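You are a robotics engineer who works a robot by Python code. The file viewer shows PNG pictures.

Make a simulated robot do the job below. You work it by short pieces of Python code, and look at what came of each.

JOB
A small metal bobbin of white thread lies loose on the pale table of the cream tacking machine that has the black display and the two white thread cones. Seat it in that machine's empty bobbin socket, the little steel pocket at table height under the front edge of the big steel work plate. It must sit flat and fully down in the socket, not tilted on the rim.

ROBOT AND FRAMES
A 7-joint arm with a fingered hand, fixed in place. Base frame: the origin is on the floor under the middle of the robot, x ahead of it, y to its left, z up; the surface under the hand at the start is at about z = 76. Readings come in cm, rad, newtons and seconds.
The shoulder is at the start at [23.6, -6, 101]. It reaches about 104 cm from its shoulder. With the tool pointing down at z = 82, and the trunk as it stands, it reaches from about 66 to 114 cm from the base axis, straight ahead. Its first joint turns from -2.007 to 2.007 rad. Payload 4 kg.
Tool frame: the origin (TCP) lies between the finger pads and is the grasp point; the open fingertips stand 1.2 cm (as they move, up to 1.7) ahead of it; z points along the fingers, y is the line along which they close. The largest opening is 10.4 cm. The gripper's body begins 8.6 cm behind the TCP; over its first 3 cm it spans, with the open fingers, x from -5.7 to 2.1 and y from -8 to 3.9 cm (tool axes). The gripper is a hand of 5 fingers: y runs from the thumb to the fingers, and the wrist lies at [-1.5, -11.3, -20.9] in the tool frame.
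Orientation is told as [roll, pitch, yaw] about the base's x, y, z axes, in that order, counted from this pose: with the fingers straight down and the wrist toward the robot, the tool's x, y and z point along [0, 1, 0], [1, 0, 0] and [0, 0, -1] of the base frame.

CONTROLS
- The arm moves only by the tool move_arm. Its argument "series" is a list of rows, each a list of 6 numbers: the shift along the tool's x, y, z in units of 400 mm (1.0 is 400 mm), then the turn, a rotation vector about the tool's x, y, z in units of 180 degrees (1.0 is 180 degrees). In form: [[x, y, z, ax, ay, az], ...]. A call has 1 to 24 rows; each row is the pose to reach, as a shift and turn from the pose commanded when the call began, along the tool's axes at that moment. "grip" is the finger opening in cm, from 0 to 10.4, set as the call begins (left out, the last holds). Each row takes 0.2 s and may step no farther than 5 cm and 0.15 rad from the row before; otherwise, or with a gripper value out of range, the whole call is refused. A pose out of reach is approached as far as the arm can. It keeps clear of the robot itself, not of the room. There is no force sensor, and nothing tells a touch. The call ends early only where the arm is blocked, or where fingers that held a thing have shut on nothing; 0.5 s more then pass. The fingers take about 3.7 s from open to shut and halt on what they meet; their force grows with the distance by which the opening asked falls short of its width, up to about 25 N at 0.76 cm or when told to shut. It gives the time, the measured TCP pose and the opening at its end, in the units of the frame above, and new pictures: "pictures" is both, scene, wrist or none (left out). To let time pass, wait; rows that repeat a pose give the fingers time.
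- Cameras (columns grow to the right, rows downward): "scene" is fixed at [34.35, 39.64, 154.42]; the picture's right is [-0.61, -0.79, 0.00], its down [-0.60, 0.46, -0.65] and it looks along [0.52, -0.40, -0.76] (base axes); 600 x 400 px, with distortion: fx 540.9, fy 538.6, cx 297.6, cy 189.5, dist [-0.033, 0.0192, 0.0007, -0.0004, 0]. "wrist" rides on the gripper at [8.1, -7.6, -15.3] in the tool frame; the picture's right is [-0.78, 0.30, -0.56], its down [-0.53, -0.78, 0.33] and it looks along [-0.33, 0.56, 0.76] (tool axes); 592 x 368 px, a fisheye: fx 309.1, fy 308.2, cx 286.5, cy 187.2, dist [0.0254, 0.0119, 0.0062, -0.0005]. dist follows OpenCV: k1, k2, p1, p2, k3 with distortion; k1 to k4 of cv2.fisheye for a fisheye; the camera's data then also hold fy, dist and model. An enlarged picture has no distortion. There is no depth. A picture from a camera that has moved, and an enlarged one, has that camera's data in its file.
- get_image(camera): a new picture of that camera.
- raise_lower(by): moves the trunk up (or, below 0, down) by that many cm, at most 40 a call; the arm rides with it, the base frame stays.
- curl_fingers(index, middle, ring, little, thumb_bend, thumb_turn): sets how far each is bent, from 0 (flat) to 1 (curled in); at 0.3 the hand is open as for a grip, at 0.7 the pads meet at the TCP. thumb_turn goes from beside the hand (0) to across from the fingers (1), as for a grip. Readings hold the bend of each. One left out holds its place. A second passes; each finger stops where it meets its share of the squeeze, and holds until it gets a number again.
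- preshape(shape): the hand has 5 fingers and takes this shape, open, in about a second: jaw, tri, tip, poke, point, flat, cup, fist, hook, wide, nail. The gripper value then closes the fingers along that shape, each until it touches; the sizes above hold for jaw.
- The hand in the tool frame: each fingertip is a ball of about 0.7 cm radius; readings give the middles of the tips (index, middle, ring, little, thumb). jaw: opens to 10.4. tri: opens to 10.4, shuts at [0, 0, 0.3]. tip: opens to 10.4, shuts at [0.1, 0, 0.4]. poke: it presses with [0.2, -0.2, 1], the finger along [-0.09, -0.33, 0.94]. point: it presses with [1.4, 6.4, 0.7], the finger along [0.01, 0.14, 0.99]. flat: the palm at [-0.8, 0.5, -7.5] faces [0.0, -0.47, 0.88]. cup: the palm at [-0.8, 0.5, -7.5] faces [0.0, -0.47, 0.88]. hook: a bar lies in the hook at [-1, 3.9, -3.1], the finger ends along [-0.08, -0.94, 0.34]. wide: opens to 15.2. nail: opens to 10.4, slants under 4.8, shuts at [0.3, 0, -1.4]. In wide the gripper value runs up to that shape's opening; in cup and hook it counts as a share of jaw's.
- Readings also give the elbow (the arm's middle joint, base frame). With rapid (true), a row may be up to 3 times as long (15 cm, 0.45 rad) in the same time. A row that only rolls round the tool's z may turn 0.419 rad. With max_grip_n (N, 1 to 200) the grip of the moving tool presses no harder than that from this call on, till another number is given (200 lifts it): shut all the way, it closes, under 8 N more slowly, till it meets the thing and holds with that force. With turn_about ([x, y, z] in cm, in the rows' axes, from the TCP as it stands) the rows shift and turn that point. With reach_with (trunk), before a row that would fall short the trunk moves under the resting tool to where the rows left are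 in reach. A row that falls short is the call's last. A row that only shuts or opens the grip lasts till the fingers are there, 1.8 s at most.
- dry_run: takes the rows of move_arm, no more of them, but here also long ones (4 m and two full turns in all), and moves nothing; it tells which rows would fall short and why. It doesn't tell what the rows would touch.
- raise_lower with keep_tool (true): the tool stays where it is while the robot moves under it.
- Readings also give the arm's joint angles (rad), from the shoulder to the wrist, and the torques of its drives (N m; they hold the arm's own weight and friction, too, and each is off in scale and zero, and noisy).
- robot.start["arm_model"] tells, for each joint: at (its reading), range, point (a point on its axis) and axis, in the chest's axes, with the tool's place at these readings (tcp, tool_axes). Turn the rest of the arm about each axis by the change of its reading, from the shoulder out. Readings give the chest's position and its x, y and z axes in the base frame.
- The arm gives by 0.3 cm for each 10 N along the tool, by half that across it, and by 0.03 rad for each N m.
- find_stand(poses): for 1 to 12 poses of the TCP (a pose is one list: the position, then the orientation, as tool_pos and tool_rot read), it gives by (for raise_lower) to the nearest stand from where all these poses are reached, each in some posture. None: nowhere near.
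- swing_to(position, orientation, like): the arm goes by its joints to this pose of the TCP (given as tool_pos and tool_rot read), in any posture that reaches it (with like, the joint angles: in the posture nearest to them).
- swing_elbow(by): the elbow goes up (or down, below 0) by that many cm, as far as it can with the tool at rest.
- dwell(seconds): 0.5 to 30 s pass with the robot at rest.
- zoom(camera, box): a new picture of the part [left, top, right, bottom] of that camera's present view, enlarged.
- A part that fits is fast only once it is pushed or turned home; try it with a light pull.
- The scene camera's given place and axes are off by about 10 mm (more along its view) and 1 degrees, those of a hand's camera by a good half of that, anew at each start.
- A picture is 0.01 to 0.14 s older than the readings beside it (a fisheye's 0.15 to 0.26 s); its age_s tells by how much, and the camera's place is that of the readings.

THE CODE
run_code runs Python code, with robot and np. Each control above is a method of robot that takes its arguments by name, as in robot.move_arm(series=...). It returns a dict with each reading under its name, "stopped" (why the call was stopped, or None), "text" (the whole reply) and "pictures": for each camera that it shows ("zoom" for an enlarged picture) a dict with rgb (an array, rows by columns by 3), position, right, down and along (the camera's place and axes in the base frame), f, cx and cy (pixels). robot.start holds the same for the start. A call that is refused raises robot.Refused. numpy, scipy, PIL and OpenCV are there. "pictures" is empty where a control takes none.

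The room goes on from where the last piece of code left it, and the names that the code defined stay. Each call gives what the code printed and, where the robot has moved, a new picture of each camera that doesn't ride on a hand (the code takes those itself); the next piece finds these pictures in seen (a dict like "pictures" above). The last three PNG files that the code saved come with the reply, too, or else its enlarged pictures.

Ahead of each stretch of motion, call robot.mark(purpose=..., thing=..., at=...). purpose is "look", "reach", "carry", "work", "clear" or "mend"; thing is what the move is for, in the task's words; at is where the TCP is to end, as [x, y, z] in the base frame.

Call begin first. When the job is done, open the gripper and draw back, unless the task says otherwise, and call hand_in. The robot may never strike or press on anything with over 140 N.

Request:
begin()

```text
The code runs in /workdir/runs/start0.
time: 0.0
tool_pos: [70.85, -20.63, 104.87]
tool_rot: [0.0, 0.0, 0.0]
finger_gap: 10.38
shape: jaw
bend: [0.3, 0.3, 0.3, 0.3, 0.3, 0.97]
fingertips: [[0.6, 5.8, 0.25], [-1.04, 5.89, 0.46], [-2.76, 5.92, -0.03], [-4.31, 5.72, -1.93], [0.03, -5.88, 0.13]]
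joint angles: [1.773, 0.335, 1.574, 2.115, -0.384, 0.415, -0.003]
joint torques: [0.11, -6.54, 4.04, -8.56, 0.1, -0.99, 0.03]
elbow: [24.55, -20.41, 141.13]
trunk travel left (down, up): [-54.5, 36.5]
chest position: [23.68, -0.01, 101.03]
chest axes: [[1.0, -0.0002, -0.0008], [0.0002, 1.0, 0.0006], [0.0008, -0.0006, 1.0]]
at 0 s; pictures: scene
```

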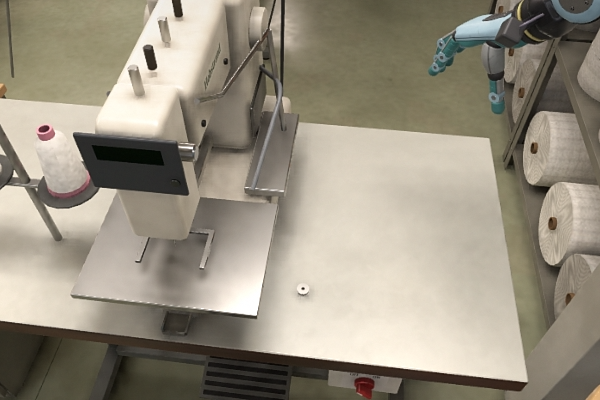

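```python
import json
from PIL import Image
print(robot.start.keys())
print(robot.start['arm_model'])
for k,v in robot.start['pictures'].items():
    print(k,{a:b for a,b in v.items() if a!='rgb'})
z1=robot.zoom(camera='scene',box=[130,280,230,350])
z2=robot.zoom(camera='scene',box=[270,265,340,315])
w=robot.get_image(camera='wrist')
for n,z in (('z1',z1),('z2',z2),('w',w)):
    for k,v in z['pictures'].items():
        print(n,k,v['rgb'].shape,{a:b for a,b in v.items() if a!='rgb'})
        Image.fromarray(v['rgb']).save(n+'.png')
```

```text
dict_keys(['stopped', 'text', 'time', 'tool_pos', 'tool_rot', 'finger_gap', 'shape', 'bend', 'fingertips', 'joint angles', 'joint torques', 'elbow', 'trunk travel left (down, up)', 'chest position', 'chest axes', 'pictures', 'arm_model'])
{'at': [1.77256, 0.33458, 1.57464, 2.11516, -0.38327, 0.41521, -0.00384], 'range': [[-1.95477, 1.95477], [-0.31416, 2.70526], [-2.56563, 2.56563], [0.03491, 2.56563], [-2.86234, 2.86234], [-2.00713, 2.00713], [-3.00197, 3.00197]], 'point': [[-0.07, -5.95, -9.94], [-0.08, -5.94, 0.06], [-0.93, -10.03, 12.08], [1.02, -20.35, 40.12], [13.33, -21.88, 37.5], [35.66, -21.93, 25.04], [39.88, -21.94, 19.45]], 'axis': [[0.0008, -0.0006, -1.0], [0.9797, -0.2003, 0.0009], [-0.0666, -0.3212, 0.9447], [0.1852, 0.9263, 0.328], [0.8732, -0.002, -0.4873], [0.0032, 1.0, 0.0016], [0.6024, -0.0006, -0.7982]], 'slides': [False, False, False, False, False, False, False], 'tcp': [47.02, -20.45, 4.12], 'tool_axes': [[0.0002, 1.0, -0.0006], [1.0, -0.0002, 0.0008], [0.0008, -0.0006, -1.0]]}
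scene {'position': array([ 34.35,  39.64, 154.42]), 'right': array([-0.6088, -0.7934,  0.    ]), 'down': array([-0.6027,  0.4625, -0.6503]), 'along': array([ 0.5159, -0.3959, -0.7597]), 'f': 540.9, 'cx': 297.6, 'cy': 189.5, 'fy': 538.6, 'dist': array([-0.033 ,  0.0192,  0.0007, -0.0004,  0.    ]), 'model': 'radial', 'age_s': 0.095}
wrist {'position': array([ 63.23, -12.45, 120.24]), 'right': array([ 0.2968, -0.7768,  0.5554]), 'down': array([-0.777 , -0.5346, -0.3324]), 'along': array([ 0.5551, -0.3329, -0.7622]), 'f': 309.1, 'cx': 286.5, 'cy': 187.2, 'fy': 308.2, 'dist': array([ 0.0254,  0.0119,  0.0062, -0.0005]), 'model': 'fisheye', 'age_s': 0.197}
z1 zoom (396, 600, 3) {'position': array([ 34.35,  39.64, 154.42]), 'right': array([-0.6088, -0.7934,  0.    ]), 'down': array([-0.6027,  0.4625, -0.6503]), 'along': array([ 0.5159, -0.3959, -0.7597]), 'f': 3016.9, 'cx': 958.2, 'cy': -507.3, 'age_s': 0.095}
z2 zoom (396, 600, 3) {'position': array([ 34.35,  39.64, 154.42]), 'right': array([-0.6088, -0.7934,  0.    ]), 'down': array([-0.6027,  0.4625, -0.6503]), 'along': array([ 0.5159, -0.3959, -0.7597]), 'f': 4250.6, 'cx': 241.4, 'cy': -596.4, 'age_s': 0.095}
w wrist (368, 592, 3) {'position': array([ 63.23, -12.45, 120.24]), 'right': array([ 0.2968, -0.7768,  0.5554]), 'down': array([-0.777 , -0.5346, -0.3324]), 'along': array([ 0.5551, -0.3329, -0.7622]), 'f': 309.1, 'cx': 286.5, 'cy': 187.2, 'fy': 308.2, 'dist': array([ 0.0254,  0.0119,  0.0062, -0.0005]), 'model': 'fisheye', 'age_s': 0.197}
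at 0 s; pictures: z1.png, z2.png, w.png
```

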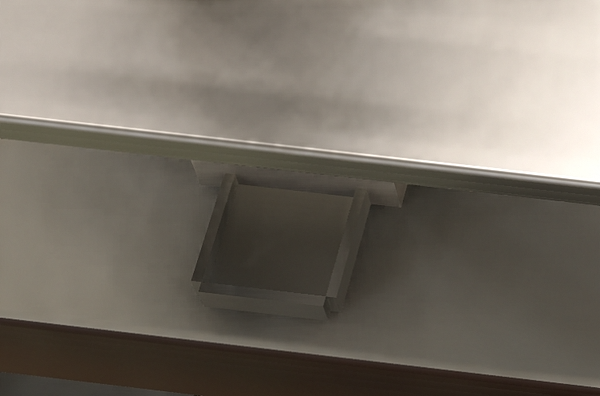

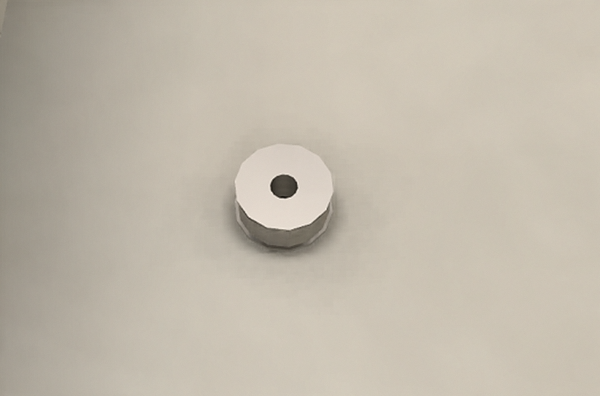

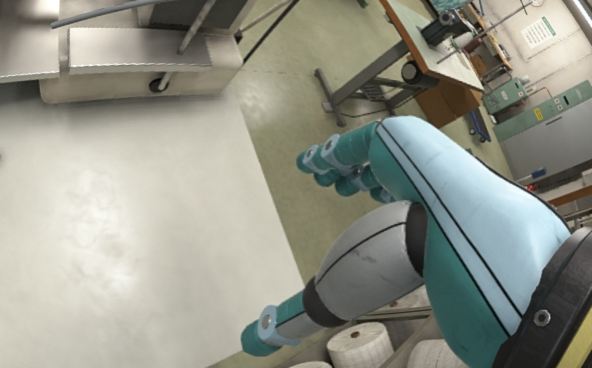

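```python
import cv2
np.set_printoptions(precision=3,suppress=True)
def ray(p,u,v):
    if 'dist' in p and p.get('dist') is not None:
        K=np.array([[p['f'],0,p['cx']],[0,p.get('fy',p['f']),p['cy']],[0,0,1]])
        pt=np.array([[[u,v]]],float)
        if p['model']=='fisheye':
            x,y=cv2.fisheye.undistortPoints(pt,K,np.array(p['dist'],float))[0,0]
        else:
            x,y=cv2.undistortPoints(pt,K,np.array(p['dist'],float))[0,0]
    else:
        x=(u-p['cx'])/p['f'];y=(v-p['cy'])/p.get('fy',p['f'])
    d=p['along']+x*p['right']+y*p['down']
    return np.array(p['position'],float),d/np.linalg.norm(d)
def onz(p,u,v,z):
    o,d=ray(p,u,v);return o+d*(z-o[2])/d[2]
def proj(p,P):
    P=np.atleast_2d(np.array(P,float))-p['position']
    c=np.stack([P@p['right'],P@p['down'],P@p['along']],1)
    if 'dist' in p and p.get('dist') is not None:
        K=np.array([[p['f'],0,p['cx']],[0,p.get('fy',p['f']),p['cy']],[0,0,1]])
        if p['model']=='fisheye':
            return cv2.fisheye.projectPoints(c[None],np.zeros(3),np.zeros(3),K,np.array(p['dist'],float))[0][0]
        return cv2.projectPoints(c,np.zeros(3),np.zeros(3),K,np.array(p['dist'],float))[0][:,0]
    return np.stack([p['cx']+p['f']*c[:,0]/c[:,2],p['cy']+p.get('fy',p['f'])*c[:,1]/c[:,2]],1)
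S0=robot.start['pictures']['scene'];Z1=z1['pictures']['zoom'];Z2=z2['pictures']['zoom'];W0=w['pictures']['wrist']
for z in (76,77,77.3):
    print('bob',onz(Z2,284,186,z),onz(Z2,235,186,z),onz(Z2,333,186,z))
for n,uv in dict(a=(191,281),b=(338,298),c=(226,174),d=(368,191),e=(196,292),f=(323,307),g=(198,304),h=(326,319)).items():
    print(n,onz(Z1,*uv,76),onz(Z1,*uv,77))
for uv in [(490,138),(527,381),(0,321),(300,123)]:
    print('table',onz(S0,*uv,76))
for uv in [(72,293),(257,315),(277,204)]:
    print('plate',onz(S0,*uv,76),onz(S0,*uv,80),onz(S0,*uv,82))
for uv in [(233,88),(305,290),(210,366)]:
    print('tableW',onz(W0,*uv,76))
a=robot.zoom(camera='scene',box=[50,180,320,360])
b=robot.zoom(camera='scene',box=[200,160,330,330])
Z3=a['pictures']['zoom'];Z4=b['pictures']['zoom']
```

```text
bob [69.918 11.218 76.   ] [70.544 12.034 76.   ] [69.292 10.403 76.   ]
bob [69.465 11.581 77.   ] [70.082 12.386 77.   ] [68.847 10.776 77.   ]
bob [69.329 11.689 77.3  ] [69.944 12.492 77.3  ] [68.713 10.887 77.3  ]
a [77.645 33.458 76.   ] [77.093 33.536 77.   ]
b [74.697 30.452 76.   ] [74.183 30.57  77.   ]
c [79.985 31.085 76.   ] [79.403 31.194 77.   ]
d [77.04  28.127 76.   ] [76.495 28.274 77.   ]
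e [77.265 33.505 76.   ] [76.718 33.583 77.   ]
f [74.717 30.918 76.   ] [74.202 31.029 77.   ]
g [76.911 33.632 76.   ] [76.369 33.708 77.   ]
h [74.354 31.03  76.   ] [73.844 31.14  77.   ]
table [ 74.424 -41.79   76.   ]
table [37.473 -5.355 76.   ]
table [94.5   53.126 76.   ]
table [102.187 -13.064  76.   ]
plate [92.356 41.952 76.   ] [89.397 41.834 80.   ] [87.918 41.775 82.   ]
plate [70.575 19.992 76.   ] [68.728 20.994 80.   ] [67.804 21.495 82.   ]
plate [87.107  3.999 76.   ] [84.416  5.817 80.   ] [83.07   6.726 82.   ]
tableW [108.146 -13.229  76.   ]
tableW [ 79.234 -42.162  76.   ]
tableW [ 61.585 -30.605  76.   ]
at 0 s; pictures: 005_zoom.png, 006_zoom.png
```

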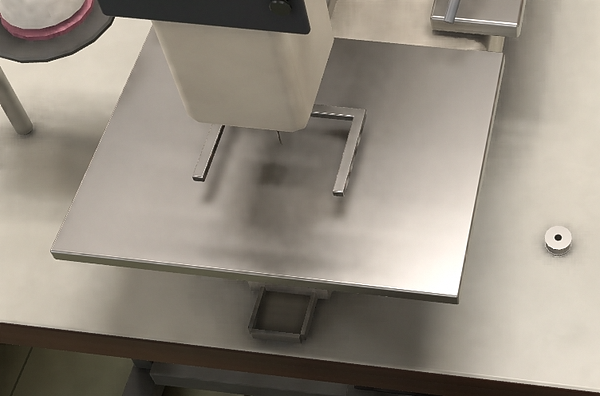

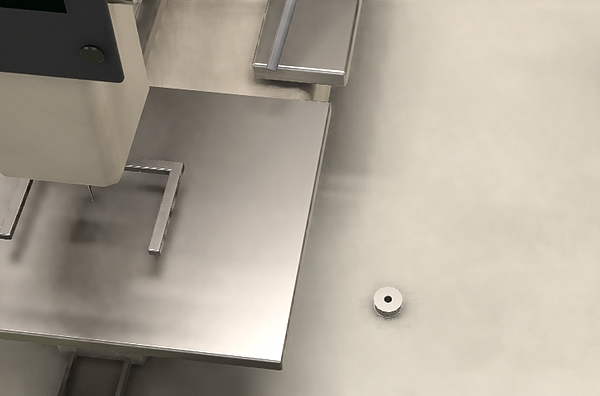

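```python
a=robot.zoom(camera='wrist',box=[0,0,150,120]);WZ1=a['pictures']['zoom']
b=robot.zoom(camera='wrist',box=[130,0,280,120]);WZ2=b['pictures']['zoom']
c=robot.zoom(camera='scene',box=[200,90,350,220]);Z5=c['pictures']['zoom']
for p in (WZ1,WZ2,Z5): print(p['rgb'].shape,{a:b for a,b in p.items() if a!='rgb'})
```

```text
(592, 592, 3) {'position': array([ 63.23, -12.45, 120.24]), 'right': array([ 0.297, -0.777,  0.555]), 'down': array([-0.777, -0.535, -0.332]), 'along': array([ 0.555, -0.333, -0.762]), 'f': 593.9, 'cx': 875.2, 'cy': 652.6, 'age_s': 0.197}
(592, 592, 3) {'position': array([ 63.23, -12.45, 120.24]), 'right': array([ 0.297, -0.777,  0.555]), 'down': array([-0.777, -0.535, -0.332]), 'along': array([ 0.555, -0.333, -0.762]), 'f': 978.7, 'cx': 612.8, 'cy': 771.8, 'age_s': 0.197}
(396, 600, 3) {'position': array([ 34.35,  39.64, 154.42]), 'right': array([-0.609, -0.793,  0.   ]), 'down': array([-0.603,  0.463, -0.65 ]), 'along': array([ 0.516, -0.396, -0.76 ]), 'f': 1636.1, 'cx': 368.4, 'cy': 303.0, 'age_s': 0.095}
at 0 s; pictures: 007_zoom.png, 008_zoom.png, 009_zoom.png
```

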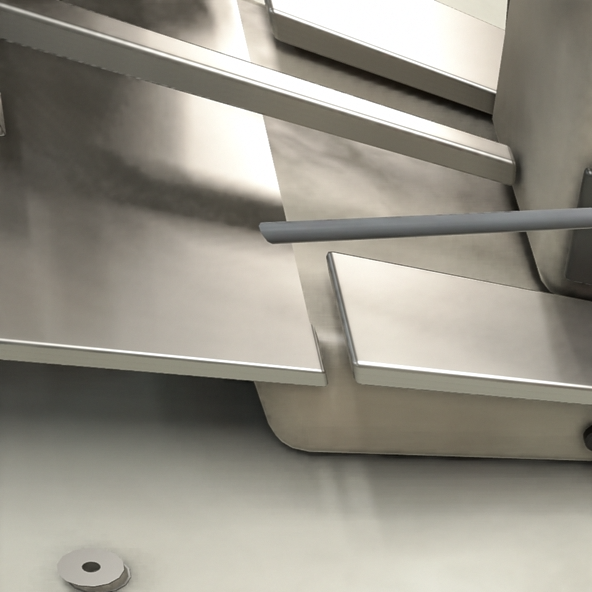

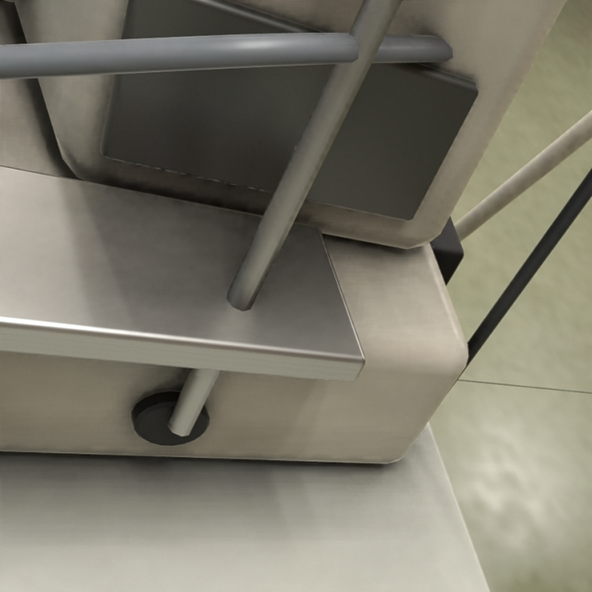

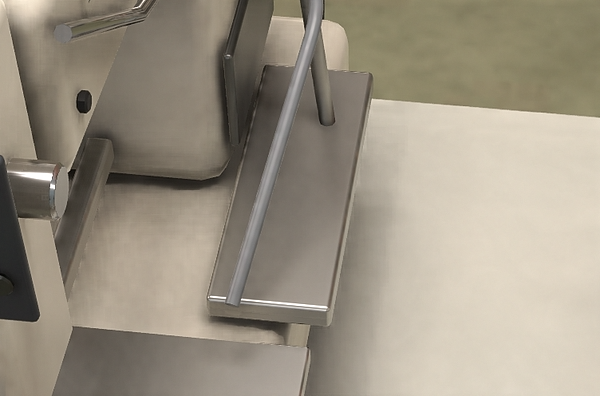

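```python
def tri(*obs):
    A=np.zeros((3,3));b=np.zeros(3);R=[]
    for p,u,v in obs:
        o,d=ray(p,u,v);M=np.eye(3)-np.outer(d,d);A+=M;b+=M@o;R.append((o,M))
    X=np.linalg.solve(A,b)
    return X,[round(float(np.linalg.norm(M@(X-o))),2) for o,M in R]
print('bobbin',tri((Z2,284,186),(WZ1,91,567)))
print('plate BR',tri((Z5,309,348),(WZ1,324,371)))
print('tray FR',tri((Z5,331,308),(WZ1,356,364)))
print('tray FL',tri((Z5,208,298),(WZ1,329,253)))
print('tray BR',tri((Z5,372,73),(WZ2,363,359)))
print('rod base',tri((Z5,327,121),(WZ2,240,301)))
print('rod tip',tri((Z5,233,302),(WZ1,264,232)))
a=robot.zoom(camera='wrist',box=[0,0,60,200]);WZ3=a['pictures']['zoom']
print({a:b for a,b in WZ3.items() if a!='rgb'})
a=robot.zoom(camera='wrist',box=[0,0,400,368]);WZ4=a['pictures']['zoom']
print({a:b for a,b in WZ4.items() if a!='rgb'})
a=robot.zoom(camera='scene',box=[40,40,300,260]);Z6=a['pictures']['zoom']
```

```text
bobbin (array([71.024, 11.096, 75.337]), [0.76, 0.76])
plate BR (array([82.598,  7.587, 84.503]), [1.14, 1.14])
tray FR (array([82.734,  5.894, 86.614]), [1.14, 1.14])
tray FL (array([87.482, 10.758, 86.666]), [1.19, 1.19])
tray BR (array([97.184, -8.346, 86.307]), [1.32, 1.32])
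rod base (array([95.353, -3.386, 86.339]), [1.32, 1.32])
rod tip (array([84.477, 10.946, 89.143]), [1.13, 1.13])
{'position': array([ 63.23, -12.45, 120.24]), 'right': array([ 0.297, -0.777,  0.555]), 'down': array([-0.777, -0.535, -0.332]), 'along': array([ 0.555, -0.333, -0.762]), 'f': 579.1, 'cx': 976.9, 'cy': 559.2, 'age_s': 0.197}
{'position': array([ 63.23, -12.45, 120.24]), 'right': array([ 0.297, -0.777,  0.555]), 'down': array([-0.777, -0.535, -0.332]), 'along': array([ 0.555, -0.333, -0.762]), 'f': 310.2, 'cx': 456.9, 'cy': 302.6, 'age_s': 0.197}
at 0 s; pictures: 010_zoom.png, 011_zoom.png, 012_zoom.png
```

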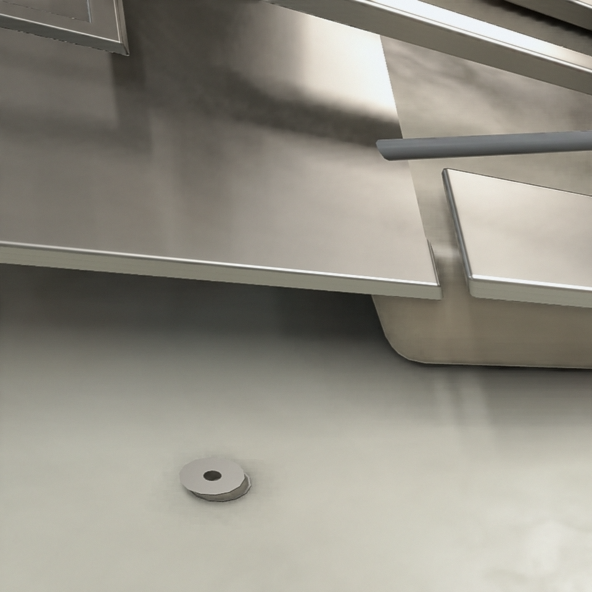

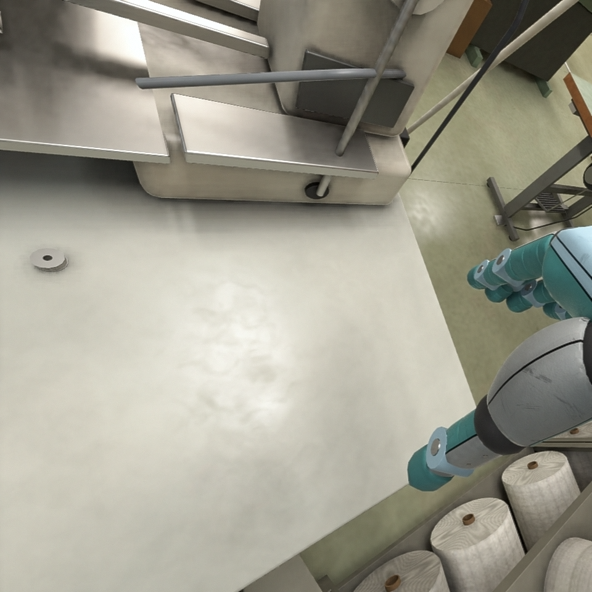

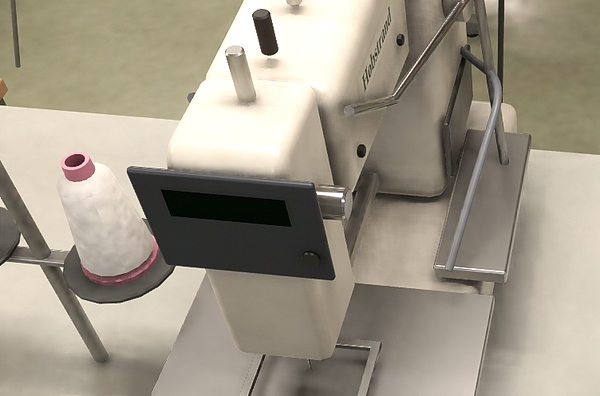

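```python
a=robot.zoom(camera='scene',box=[150,300,206,340]);Z7=a['pictures']['zoom']
def enh(p,name,lo=None,hi=None,s=2,box=None):
    im=p['rgb'].astype(float)
    if box: im=im[box[1]:box[3],box[0]:box[2]]
    lo=np.percentile(im,1) if lo is None else lo;hi=np.percentile(im,99) if hi is None else hi
    im=np.clip((im-lo)/(hi-lo),0,1)*255
    im=cv2.resize(im.astype(np.uint8),None,fx=s,fy=s,interpolation=cv2.INTER_CUBIC)
    Image.fromarray(im).save(name)
enh(Z7,'p.png',30,120)
a=robot.zoom(camera='scene',box=[410,0,600,125]);Z8=a['pictures']['zoom']
enh(Z8,'h.png',0,255)
a=robot.zoom(camera='wrist',box=[220,110,480,368]);WZ5=a['pictures']['zoom']
enh(WZ5,'hw.png',0,255,s=1.5)
for p in (Z7,Z8,WZ5): print({a:b for a,b in p.items() if a!='rgb'})
```

```text
{'position': array([ 34.35,  39.64, 154.42]), 'right': array([-0.609, -0.793,  0.   ]), 'down': array([-0.603,  0.463, -0.65 ]), 'along': array([ 0.516, -0.396, -0.76 ]), 'f': 5274.7, 'cx': 1469.4, 'cy': -1083.5, 'age_s': 0.095}
{'position': array([ 34.35,  39.64, 154.42]), 'right': array([-0.609, -0.793,  0.   ]), 'down': array([-0.603,  0.463, -0.65 ]), 'along': array([ 0.516, -0.396, -0.76 ]), 'f': 1673.8, 'cx': -348.1, 'cy': 596.5, 'age_s': 0.095}
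{'position': array([ 63.23, -12.45, 120.24]), 'right': array([ 0.297, -0.777,  0.555]), 'down': array([-0.777, -0.535, -0.332]), 'along': array([ 0.555, -0.333, -0.762]), 'f': 562.4, 'cx': 137.3, 'cy': 164.8, 'age_s': 0.197}
at 0 s; pictures: p.png, h.png, hw.png
```

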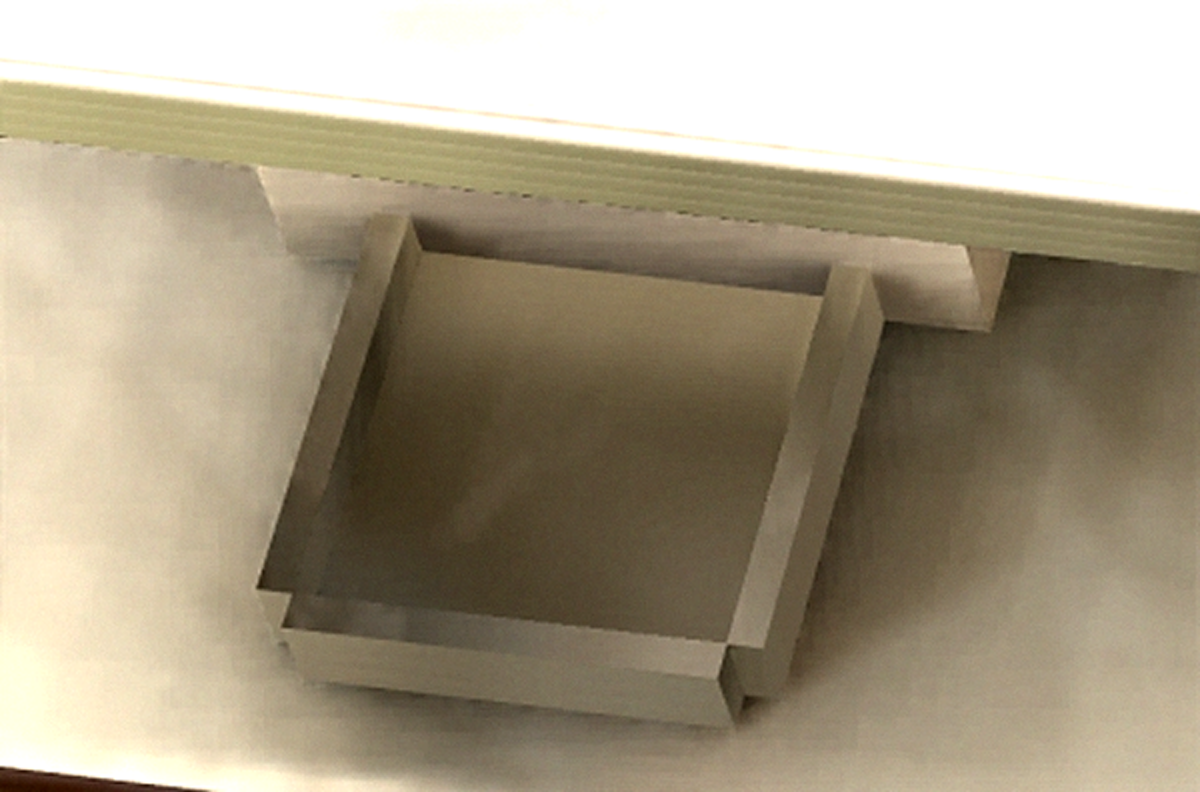

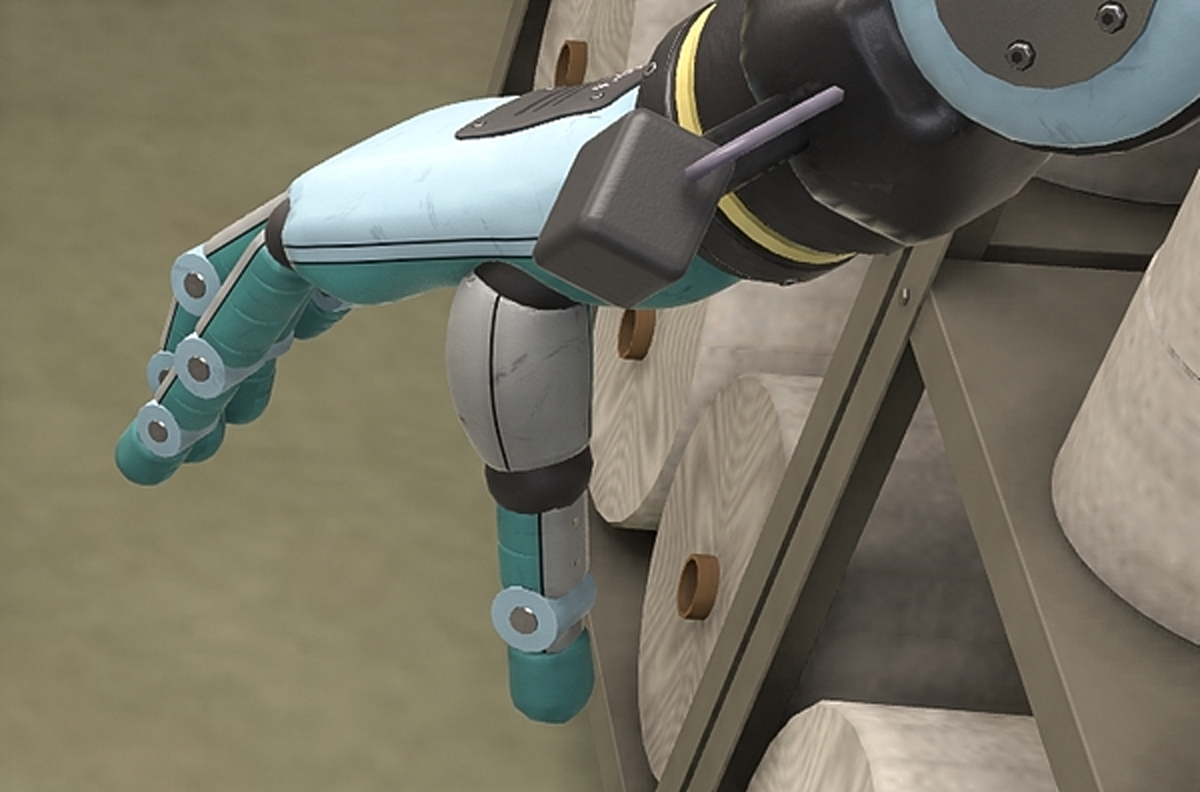

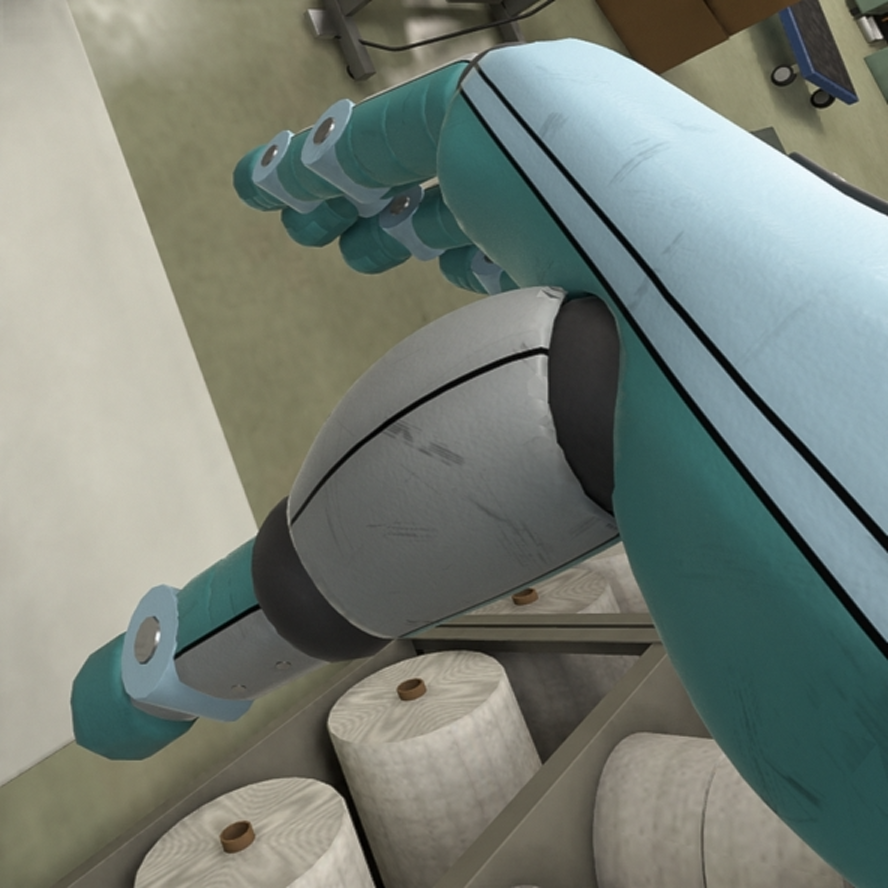

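```python
from scipy.spatial.transform import Rotation as Rot
from scipy.optimize import least_squares
R0=np.array([[0,1,0],[1,0,0],[0,0,-1]],float).T
def Rof(rpy): return Rot.from_euler('xyz',rpy).as_matrix()@R0
def rpyof(R): return Rot.from_matrix(R@R0.T).as_euler('xyz')
def h2(u,v,s=2): return ((u+.5)/s-.5,(v+.5)/s-.5)
def height(p,top,bot,z):
    B=onz(p,*bot,z);o,d=ray(p,*top)
    t=((B-o)[:2]@d[:2])/(d[:2]@d[:2]);T=o+t*d
    return T[2]-z,np.linalg.norm((T-B)[:2])
print('wall',height(Z7,h2(718,678),h2(735,728),76),height(Z7,h2(868,268),h2(885,321),76),height(Z7,h2(763,648),h2(780,698),76))
print('inner',height(Z7,h2(411,216),h2(422,251),76.3))
pts=dict(LOF=(257,588),LIF=(293,592),LOB=(375,212),LIB=(411,216),RIB=(833,264),ROB=(868,268),ROF=(763,648),RIF=(727,644),FL=(281,628),FR=(718,678))
P={k:onz(Z7,*h2(*v),77.5) for k,v in pts.items()}
for k,v in P.items(): print(k,v)
print(np.linalg.norm(P['LIF']-P['RIF']),np.linalg.norm(P['LIB']-P['RIB']),np.linalg.norm(P['LIF']-P['LIB']),np.linalg.norm(P['RIF']-P['RIB']),np.linalg.norm(P['RIF']-P['ROF']))
print(onz(Z7,*h2(288,252),76),onz(Z7,*h2(990,331),76))
st=robot.start
T=np.array(st['tool_pos'])+np.array(st['fingertips'])@Rof(st['tool_rot']).T
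print(proj(Z8,T)*2);print(proj(WZ5,T)*1.5)
a=robot.zoom(camera='scene',box=[288,279,318,299]);Z9=a['pictures']['zoom'];enh(Z9,'b.png')
print({a:b for a,b in Z9.items() if a!='rgb'})
a=robot.zoom(camera='wrist',box=[0,130,30,190]);WZ6=a['pictures']['zoom'];enh(WZ6,'bw.png',s=1)
```

```text
wall (np.float64(0.8833123057701187), np.float64(0.00683943018196193)) (np.float64(0.9104661540871604), np.float64(0.0026823324222941224)) (np.float64(0.88371882555019), np.float64(0.0036488078112031845))
inner (np.float64(0.5815233961011046), np.float64(0.016842037493436508))
LOF [76.83  33.565 77.5  ]
LIF [76.628 33.357 77.5  ]
LOB [79.162 31.258 77.5  ]
LIB [78.954 31.045 77.5  ]
RIB [76.517 28.567 77.5  ]
ROB [76.316 28.362 77.5  ]
ROF [73.972 30.669 77.5  ]
RIF [74.173 30.876 77.5  ]
FL [76.415 33.577 77.5  ]
FR [73.966 31.074 77.5  ]
3.490879857757823 3.4754274779769987 3.279601343625234 3.290399316165208 0.28782264734909535
[80.148 31.833 76.   ] [76.039 27.641 76.   ]
[[171.66  360.646]
 [212.43  342.203]
 [262.308 300.592]
 [327.182 217.203]
 [564.884 587.016]]
[[252.06  201.586]
 [294.65  235.782]
 [353.516 262.963]
 [445.679 277.352]
 [110.045 691.36 ]]
{'position': array([ 34.35,  39.64, 154.42]), 'right': array([-0.609, -0.793,  0.   ]), 'down': array([-0.603,  0.463, -0.65 ]), 'along': array([ 0.516, -0.396, -0.76 ]), 'f': 7980.2, 'cx': 220.1, 'cy': -1277.3, 'age_s': 0.095}
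at 0 s; pictures: b.png, bw.png
```

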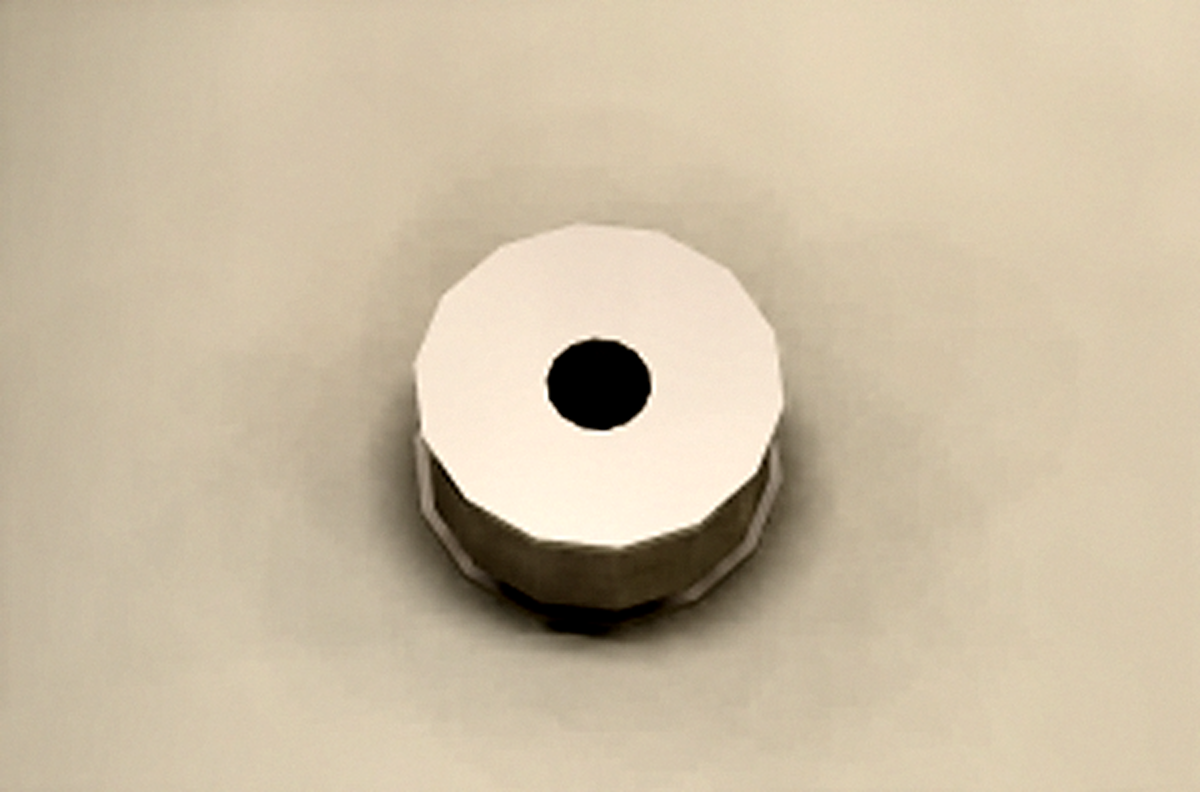

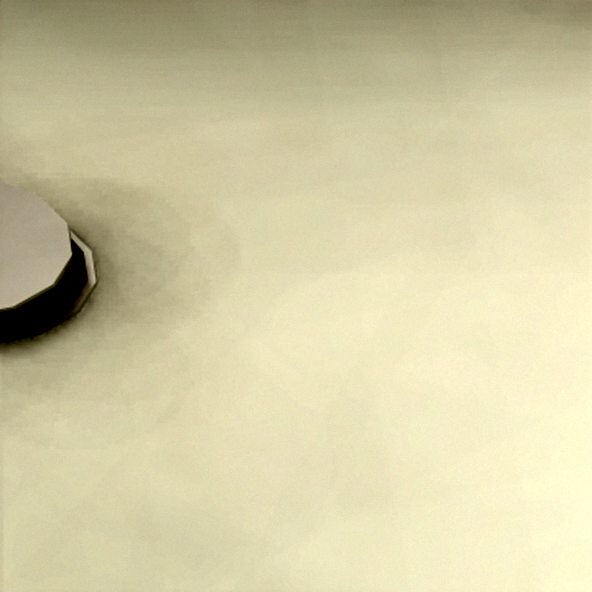

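```python
def zs(cam,u,v,hw=24):
    if cam=='scene':
        W,H=600,400;hh=hw*2/3
    else:
        W,H=592,368;hh=hw
    l=min(max(u-hw,0),W-2*hw);t=min(max(v-hh,0),H-2*hh)
    return robot.zoom(camera=cam,box=[int(l),int(t),int(l+2*hw),int(t+2*hh)])['pictures']['zoom']
C={}
for k,uv in dict(pFL=(72,293),pFR=(257,315),pBR=(277,204),tBR=(490,138),tFR=(527,381),tL=(24,323),tBL=(24,100),cR=(203,266),cL=(138,259)).items():
    C[k]=zs('scene',*uv)
def sheet(ps,name,cols=2):
    ims=[p['rgb'] for p in ps]
    while len(ims)%cols: ims.append(np.zeros_like(ims[0]))
    Image.fromarray(np.vstack([np.hstack(ims[i:i+cols]) for i in range(0,len(ims),cols)])).save(name)
sheet([C[k] for k in ('pFL','pFR','pBR','tBR')],'s1.png')
sheet([C[k] for k in ('tFR','tL','tBL','cR')],'s2.png')
```

```text
at 0 s; pictures: s1.png, s2.png
```

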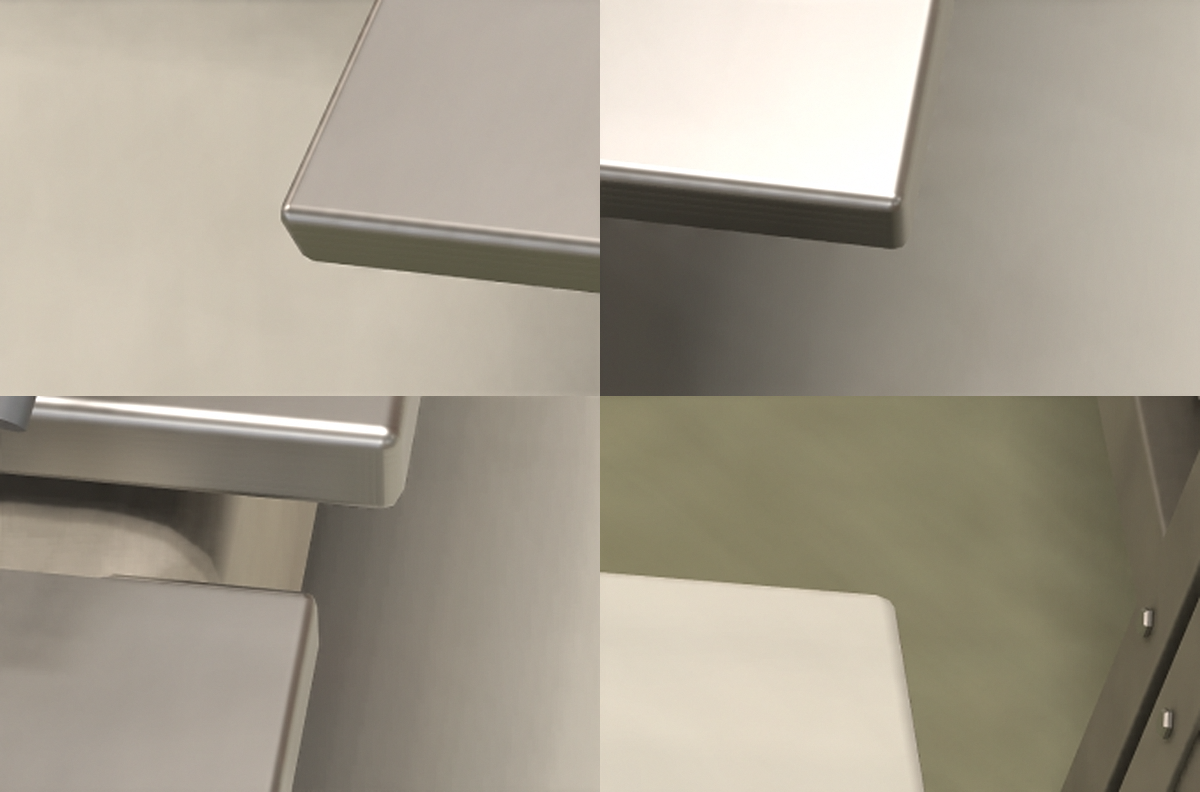

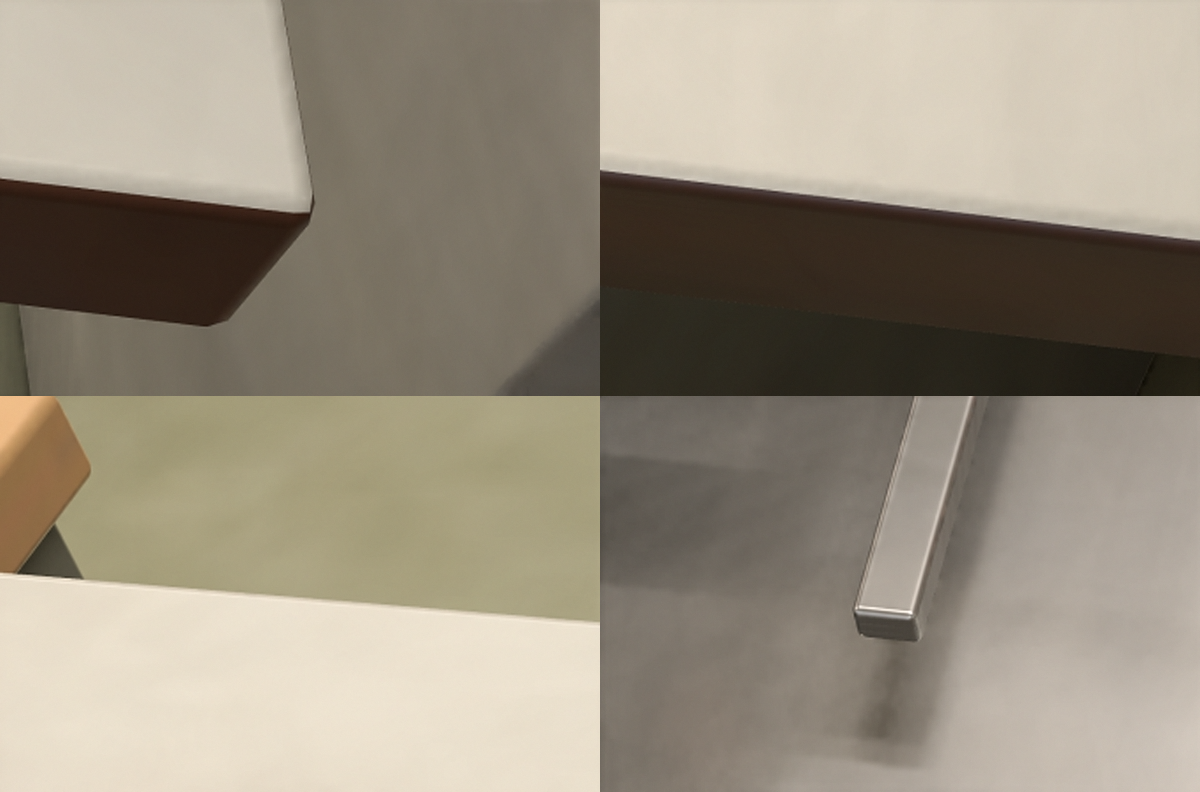

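```python
def corr(p,x,kind):
    d=x[0:6] if kind=='s' else x[6:12]
    Rc=np.stack([p['right'],p['down'],p['along']],1)
    q=dict(p);q['position']=p['position']+Rc@d[:3]
    R2=Rc@Rot.from_rotvec(d[3:]).as_matrix()
    q['right'],q['down'],q['along']=R2.T
    return q
# machine frame: origin = pocket centre on the table, u to the right, v to the back
par0=dict(ox=76.5,oy=31,oz=76,ang=-0.78,pu0=-14,pu1=14,pv0=-2,pv1=20,ph=9.5,tu=53,tv0=-4,tv1=48,pw=1.75,pd=1.65,wh=0.9,bu=19,bv=8,bh=0.9,tl0=-28,tl1=-45,tw0=25,tw1=30)
free0=dict(trFR=[14,22,11],trFL=[7,22,11],trBR=[14,42,11],rod=[11,37,11],rtip=[9,20,14],cR=[5,4,11])
def unpack(x):
    q=dict(zip(par0,x[12:12+len(par0)]));f=dict(zip(free0,x[12+len(par0):].reshape(-1,3)))
    a=q['ang'];V=np.array([np.cos(a),np.sin(a),0]);U=np.array([np.sin(a),-np.cos(a),0])
    M=np.stack([U,V,[0,0,1]],1);O=np.array([q['ox'],q['oy'],q['oz']])
    L=dict(f)
    L.update(pFL=[q['pu0'],q['pv0'],q['ph']],pFR=[q['pu1'],q['pv0'],q['ph']],pBR=[q['pu1'],q['pv1'],q['ph']],
      tFR=[q['tu'],q['tv0'],0],tBR=[q['tu'],q['tv1'],0],tL=[q['tl0'],q['tv0'],0],tBL=[q['tl1'],q['tv1'],0],tw0=[q['tw0'],q['tv1'],0],tw1=[q['tu'],q['tw1'],0],
      LIF=[-q['pw'],-q['pd'],q['wh']],RIF=[q['pw'],-q['pd'],q['wh']],LIB=[-q['pw'],q['pd'],q['wh']],RIB=[q['pw'],q['pd'],q['wh']],
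      FRt=[q['pw'],-q['pd']-.3,q['wh']],FLt=[-q['pw'],-q['pd']-.3,q['wh']],FRb=[q['pw'],-q['pd']-.3,0],
      ROF=[q['pw']+.3,-q['pd'],q['wh']],ROB=[q['pw']+.3,q['pd'],q['wh']],LOF=[-q['pw']-.3,-q['pd'],q['wh']],LOB=[-q['pw']-.3,q['pd'],q['wh']],
      bob=[q['bu'],q['bv'],q['bh']])
    return q,O,M,{k:O+M@np.array(v) for k,v in L.items()}
OBS=[('s',C['pFL'],(285,209),'pFL',.0004),('s',C['pFR'],(300,202),'pFR',.0004),('s',C['pBR'],(313,199),'pBR',.0004),
('s',C['tBR'],(292,200),'tBR',.0007),('s',C['tFR'],(315,213),'tFR',.0007),('s',C['tL'],(300,205),'tL',.0007),('s',C['tBL'],(300,202),'tBL',.0007),
('s',C['pBR'],(391,41),'trFR',.0006),('s',Z5,(208,298),'trFL',.001),('s',Z5,(372,73),'trBR',.001),('s',Z5,(327,121),'rod',.0015),('s',Z5,(233,302),'rtip',.0015),
('s',Z9,h2(599,384),'bob',.0002)]
for k,uv in dict(LIF=(293,592),LIB=(411,216),RIB=(833,264),RIF=(727,644),FRt=(718,678),FLt=(281,628),FRb=(735,728),ROF=(763,648),ROB=(868,268),LOF=(257,588),LOB=(375,212)).items():
    OBS.append(('s',Z7,h2(*uv),k,.0002))
OBS+=[('w',WZ3,(212,475),'bob',.002),('w',WZ1,(324,371),'pBR',.002),('w',WZ1,(356,364),'trFR',.002),('w',WZ1,(329,253),'trFL',.002),('w',WZ2,(363,359),'trBR',.002),('w',WZ2,(240,301),'rod',.003),('w',WZ1,(264,232),'rtip',.004),
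('w',WZ2,(489,591),'tw0',.002),('w',WZ4,(238,591),'tw1',.003)]
OBS+=[('s',Z8,h2(551,682),T[4],.003),('s',Z8,h2(148,453),T[0],.003),('w',WZ5,h2(128,702,1.5),T[4],.012),('w',WZ5,h2(263,182,1.5),T[0],.008),('w',WZ5,h2(311,217,1.5),T[1],.008)]
def resid(x):
    q,O,M,L=unpack(x);r=[]
    for kind,p,uv,k,s in OBS:
        c=corr(p,x,kind);o,d=ray(c,*uv);X=L[k] if isinstance(k,str) else k
        e=(X-o)/np.linalg.norm(X-o)-d;r+=list(e/s)
    r+=list(x[:12]/np.array([.8,.8,1.2,.012,.012,.012,.4,.4,.5,.007,.007,.007]))
    r+=[(q['oz']-76)/.5,(q['bh']-.9)/.03]
    return np.array(r)
def solve():
    global X,q,O,M,L
    x0=np.r_[np.zeros(12),list(par0.values()),np.ravel(list(free0.values()))]
    s=least_squares(resid,x0,x_scale='jac');X=s.x;q,O,M,L=unpack(X)
    sd=np.sqrt(np.diag(np.linalg.pinv(s.jac.T@s.jac)))
    print('cost',s.cost,'scene',X[:6],'wrist',X[6:12])
    print({k:(round(float(v),2),round(float(e),2)) for (k,v),e in zip(q.items(),sd[12:])})
    print('bob',L['bob'])
    print([(o[0],o[3] if isinstance(o[3],str) else 'tip',round(float(np.linalg.norm(s.fun[3*i:3*i+3])),1)) for i,o in enumerate(OBS) if np.linalg.norm(s.fun[3*i:3*i+3])>1.2])
solve()
```

```text
cost 7.397202205861632 scene [-0.122 -1.447 -0.524  0.009  0.004  0.003] wrist [-0.355  0.431  0.704  0.002  0.002 -0.   ]
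{'ox': (78.97, 0.35), 'oy': (29.66, 0.47), 'oz': (76.02, 0.4), 'ang': (-0.78, 0.01), 'pu0': (-13.9, 0.17), 'pu1': (13.91, 0.14), 'pv0': (-1.93, 0.1), 'pv1': (18.86, 0.22), 'ph': (9.86, 0.18), 'tu': (54.79, 0.5), 'tv0': (-3.01, 0.06), 'tv1': (50.56, 0.48), 'pw': (1.79, 0.02), 'pd': (1.7, 0.02), 'wh': (0.9, 0.04), 'bu': (19.38, 0.18), 'bv': (8.5, 0.09), 'bh': (0.9, 0.03), 'tl0': (-24.68, 0.25), 'tl1': (-50.21, 0.51), 'tw0': (20.29, 0.37), 'tw1': (16.64, 0.32)}
bob [71.359  9.913 76.916]
[]
at 0 s; pictures: none, as the robot has not moved
```

```python
AM=robot.start['arm_model']
aP=np.array(AM['point']);aA=np.array(AM['axis']);aQ=np.array(AM['at']);aR=np.array(AM['range'])
def fk(qq,chest=np.array(st['chest position'])):
    R=np.eye(3);t=np.zeros(3);pts=[]
    for i in range(7):
        pts.append(R@aP[i]+t+chest)
        Ri=Rot.from_rotvec(aA[i]/np.linalg.norm(aA[i])*(qq[i]-aQ[i])).as_matrix()
        t=t+R@(aP[i]-Ri@aP[i]);R=R@Ri
    return R@np.array(AM['tcp'])+t+chest,R@np.array(AM['tool_axes']).T,np.array(pts)
def Rt(yaw,tilt,pitch=0):
    # lean toward the little finger (tool z swings toward tool +x)
    return Rot.from_euler('z',yaw,degrees=True).as_matrix()@R0@Rot.from_euler('x',pitch,degrees=True).as_matrix()@Rot.from_euler('y',tilt,degrees=True).as_matrix()
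def ik(p,R,q0,dz=0):
    ch=np.array(st['chest position'])+[0,0,dz]
    def f(qq):
        a,b,_=fk(qq,ch);return np.r_[a-p,30*Rot.from_matrix(b@R.T).as_rotvec(),.15*(qq-q0)]
    s=least_squares(f,np.clip(q0,aR[:,0]+.01,aR[:,1]-.01),bounds=(aR[:,0],aR[:,1]))
    return s.x,np.linalg.norm(s.fun[:6]),fk(s.x,ch)[2]
print(Rt(-135,40))
def rows(poses,p0,Rc):
    return [list(np.r_[Rc.T@(p-p0)/40,Rot.from_matrix(Rc.T@R).as_rotvec()/np.pi]) for p,R in poses]
p0=np.array(st['tool_pos']);Rc=Rof(st['tool_rot'])
for yaw in (-120,-135):
  for tilt in (40,50):
    qq=aQ.copy()
    way=[(p0,0,0),(L['bob']+[0,0,6],-70,35),(L['bob'],-70,35),(O+M@[19,-6,4],-95,38),(O+M@[0,-4,4],yaw,tilt),(O+M@[0,0,2],yaw,tilt)]
    for a,b in zip(way,way[1:]):
        for s in np.linspace(0,1,8)[1:]:
            qq,e,pts=ik(a[0]+(b[0]-a[0])*s,Rt(a[1]+(b[1]-a[1])*s,a[2]+(b[2]-a[2])*s),qq)
        print(yaw,tilt,qq,round(e,2),'elbow',M.T@(pts[3]-O),'wrist',M.T@(pts[5]-O))
    print(robot.dry_run(series=rows([(a,Rt(b,c)) for a,b,c in way[1:]],p0,Rc))['text'])
```

```text
[[ 0.542 -0.707  0.455]
 [-0.542 -0.707 -0.455]
 [ 0.643  0.    -0.766]]
-120 40 [ 0.54   1.529  1.52   2.336 -2.224  2.007  3.002] 4.03 elbow [50.281 25.936 26.658] wrist [26.797 -3.596 24.161]
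-120 40 [ 0.544  1.663  1.409  2.323 -2.405  2.007  3.002] 3.91 elbow [50.552 25.808 20.575] wrist [26.998 -3.642 17.791]
-120 40 [ 0.283  1.53   1.526  2.042 -1.982  2.007  3.002] 21.5 elbow [40.527 21.063 26.636] wrist [15.935 -7.579 24.475]
-120 40 [-1.285  1.312 -0.889  1.12   0.096  1.454  3.002] 0.0 elbow [ 26.16  -31.303  33.475] wrist [ -7.25  -21.012  19.064]
-120 40 [-1.231  1.341 -0.888  1.123  0.094  1.393  2.981] 0.0 elbow [ 25.1   -29.334  32.277] wrist [ -7.251 -17.012  17.064]
every row is in reach
fingertips at the last pose, as now bent (base frame): [[76.5, 24.4, 78.3], [75.4, 25.0, 77.1], [74.1, 25.7, 76.3], [72.1, 27.1, 76.8], [81.9, 34.8, 78.0]]
-120 50 [ 0.54   1.529  1.52   2.336 -2.224  2.007  3.002] 4.03 elbow [50.281 25.936 26.658] wrist [26.797 -3.596 24.161]
-120 50 [ 0.544  1.663  1.409  2.323 -2.405  2.007  3.002] 3.91 elbow [50.552 25.808 20.575] wrist [26.998 -3.642 17.791]
-120 50 [ 0.283  1.53   1.526  2.042 -1.982  2.007  3.002] 21.5 elbow [40.527 21.063 26.636] wrist [15.935 -7.579 24.475]
-120 50 [-1.394  1.469 -1.138  1.123  0.242  1.46   3.002] 0.0 elbow [ 27.359 -35.334  27.686] wrist [ -6.641 -23.327  16.299]
-120 50 [-1.342  1.497 -1.133  1.13   0.246  1.396  2.988] 0.0 elbow [ 26.263 -33.413  26.493] wrist [ -6.642 -19.328  14.299]
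every row is in reach
fingertips at the last pose, as now bent (base frame): [[76.5, 24.4, 78.4], [75.6, 24.9, 77.0], [74.4, 25.6, 76.0], [72.4, 27.0, 76.1], [82.0, 34.8, 78.0]]
-135 40 [ 0.54   1.529  1.52   2.336 -2.224  2.007  3.002] 4.03 elbow [50.281 25.936 26.658] wrist [26.797 -3.596 24.161]
-135 40 [ 0.544  1.663  1.409  2.323 -2.405  2.007  3.002] 3.91 elbow [50.552 25.808 20.575] wrist [26.998 -3.642 17.791]
-135 40 [ 0.283  1.53   1.526  2.042 -1.982  2.007  3.002] 21.5 elbow [40.527 21.063 26.636] wrist [15.935 -7.579 24.475]
-135 40 [-1.228  1.51  -1.221  0.864  0.492  1.798  3.002] 0.0 elbow [ 24.269 -28.816  26.271] wrist [-11.405 -18.556  19.065]
-135 40 [-1.173  1.538 -1.218  0.859  0.493  1.746  2.98 ] 0.0 elbow [ 23.522 -26.63   25.065] wrist [-11.407 -14.556  17.064]
every row is in reach
fingertips at the last pose, as now bent (base frame): [[75.2, 25.2, 78.3], [74.3, 26.0, 77.1], [73.2, 27.1, 76.3], [71.7, 28.9, 76.8], [83.1, 33.9, 78.0]]
-135 50 [ 0.54   1.529  1.52   2.336 -2.224  2.007  3.002] 4.03 elbow [50.281 25.936 26.658] wrist [26.797 -3.596 24.161]
-135 50 [ 0.544  1.663  1.409  2.323 -2.405  2.007  3.002] 3.91 elbow [50.552 25.808 20.575] wrist [26.998 -3.642 17.791]
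-135 50 [ 0.283  1.53   1.526  2.042 -1.982  2.007  3.002] 21.5 elbow [40.527 21.063 26.636] wrist [15.935 -7.579 24.475]
-135 50 [-1.269  1.669 -1.508  0.828  0.645  1.871  3.002] 0.0 elbow [ 25.006 -30.139  20.646] wrist [-11.415 -20.95   16.3  ]
-135 50 [-1.217  1.696 -1.503  0.827  0.651  1.816  2.989] 0.0 elbow [ 24.359 -28.028  19.507] wrist [-11.418 -16.95   14.299]
every row is in reach
fingertips at the last pose, as now bent (base frame): [[75.2, 25.2, 78.4], [74.4, 25.9, 77.0], [73.4, 26.9, 76.0], [71.9, 28.7, 76.1], [83.2, 33.8, 78.0]]
at 0 s; pictures: scene
```

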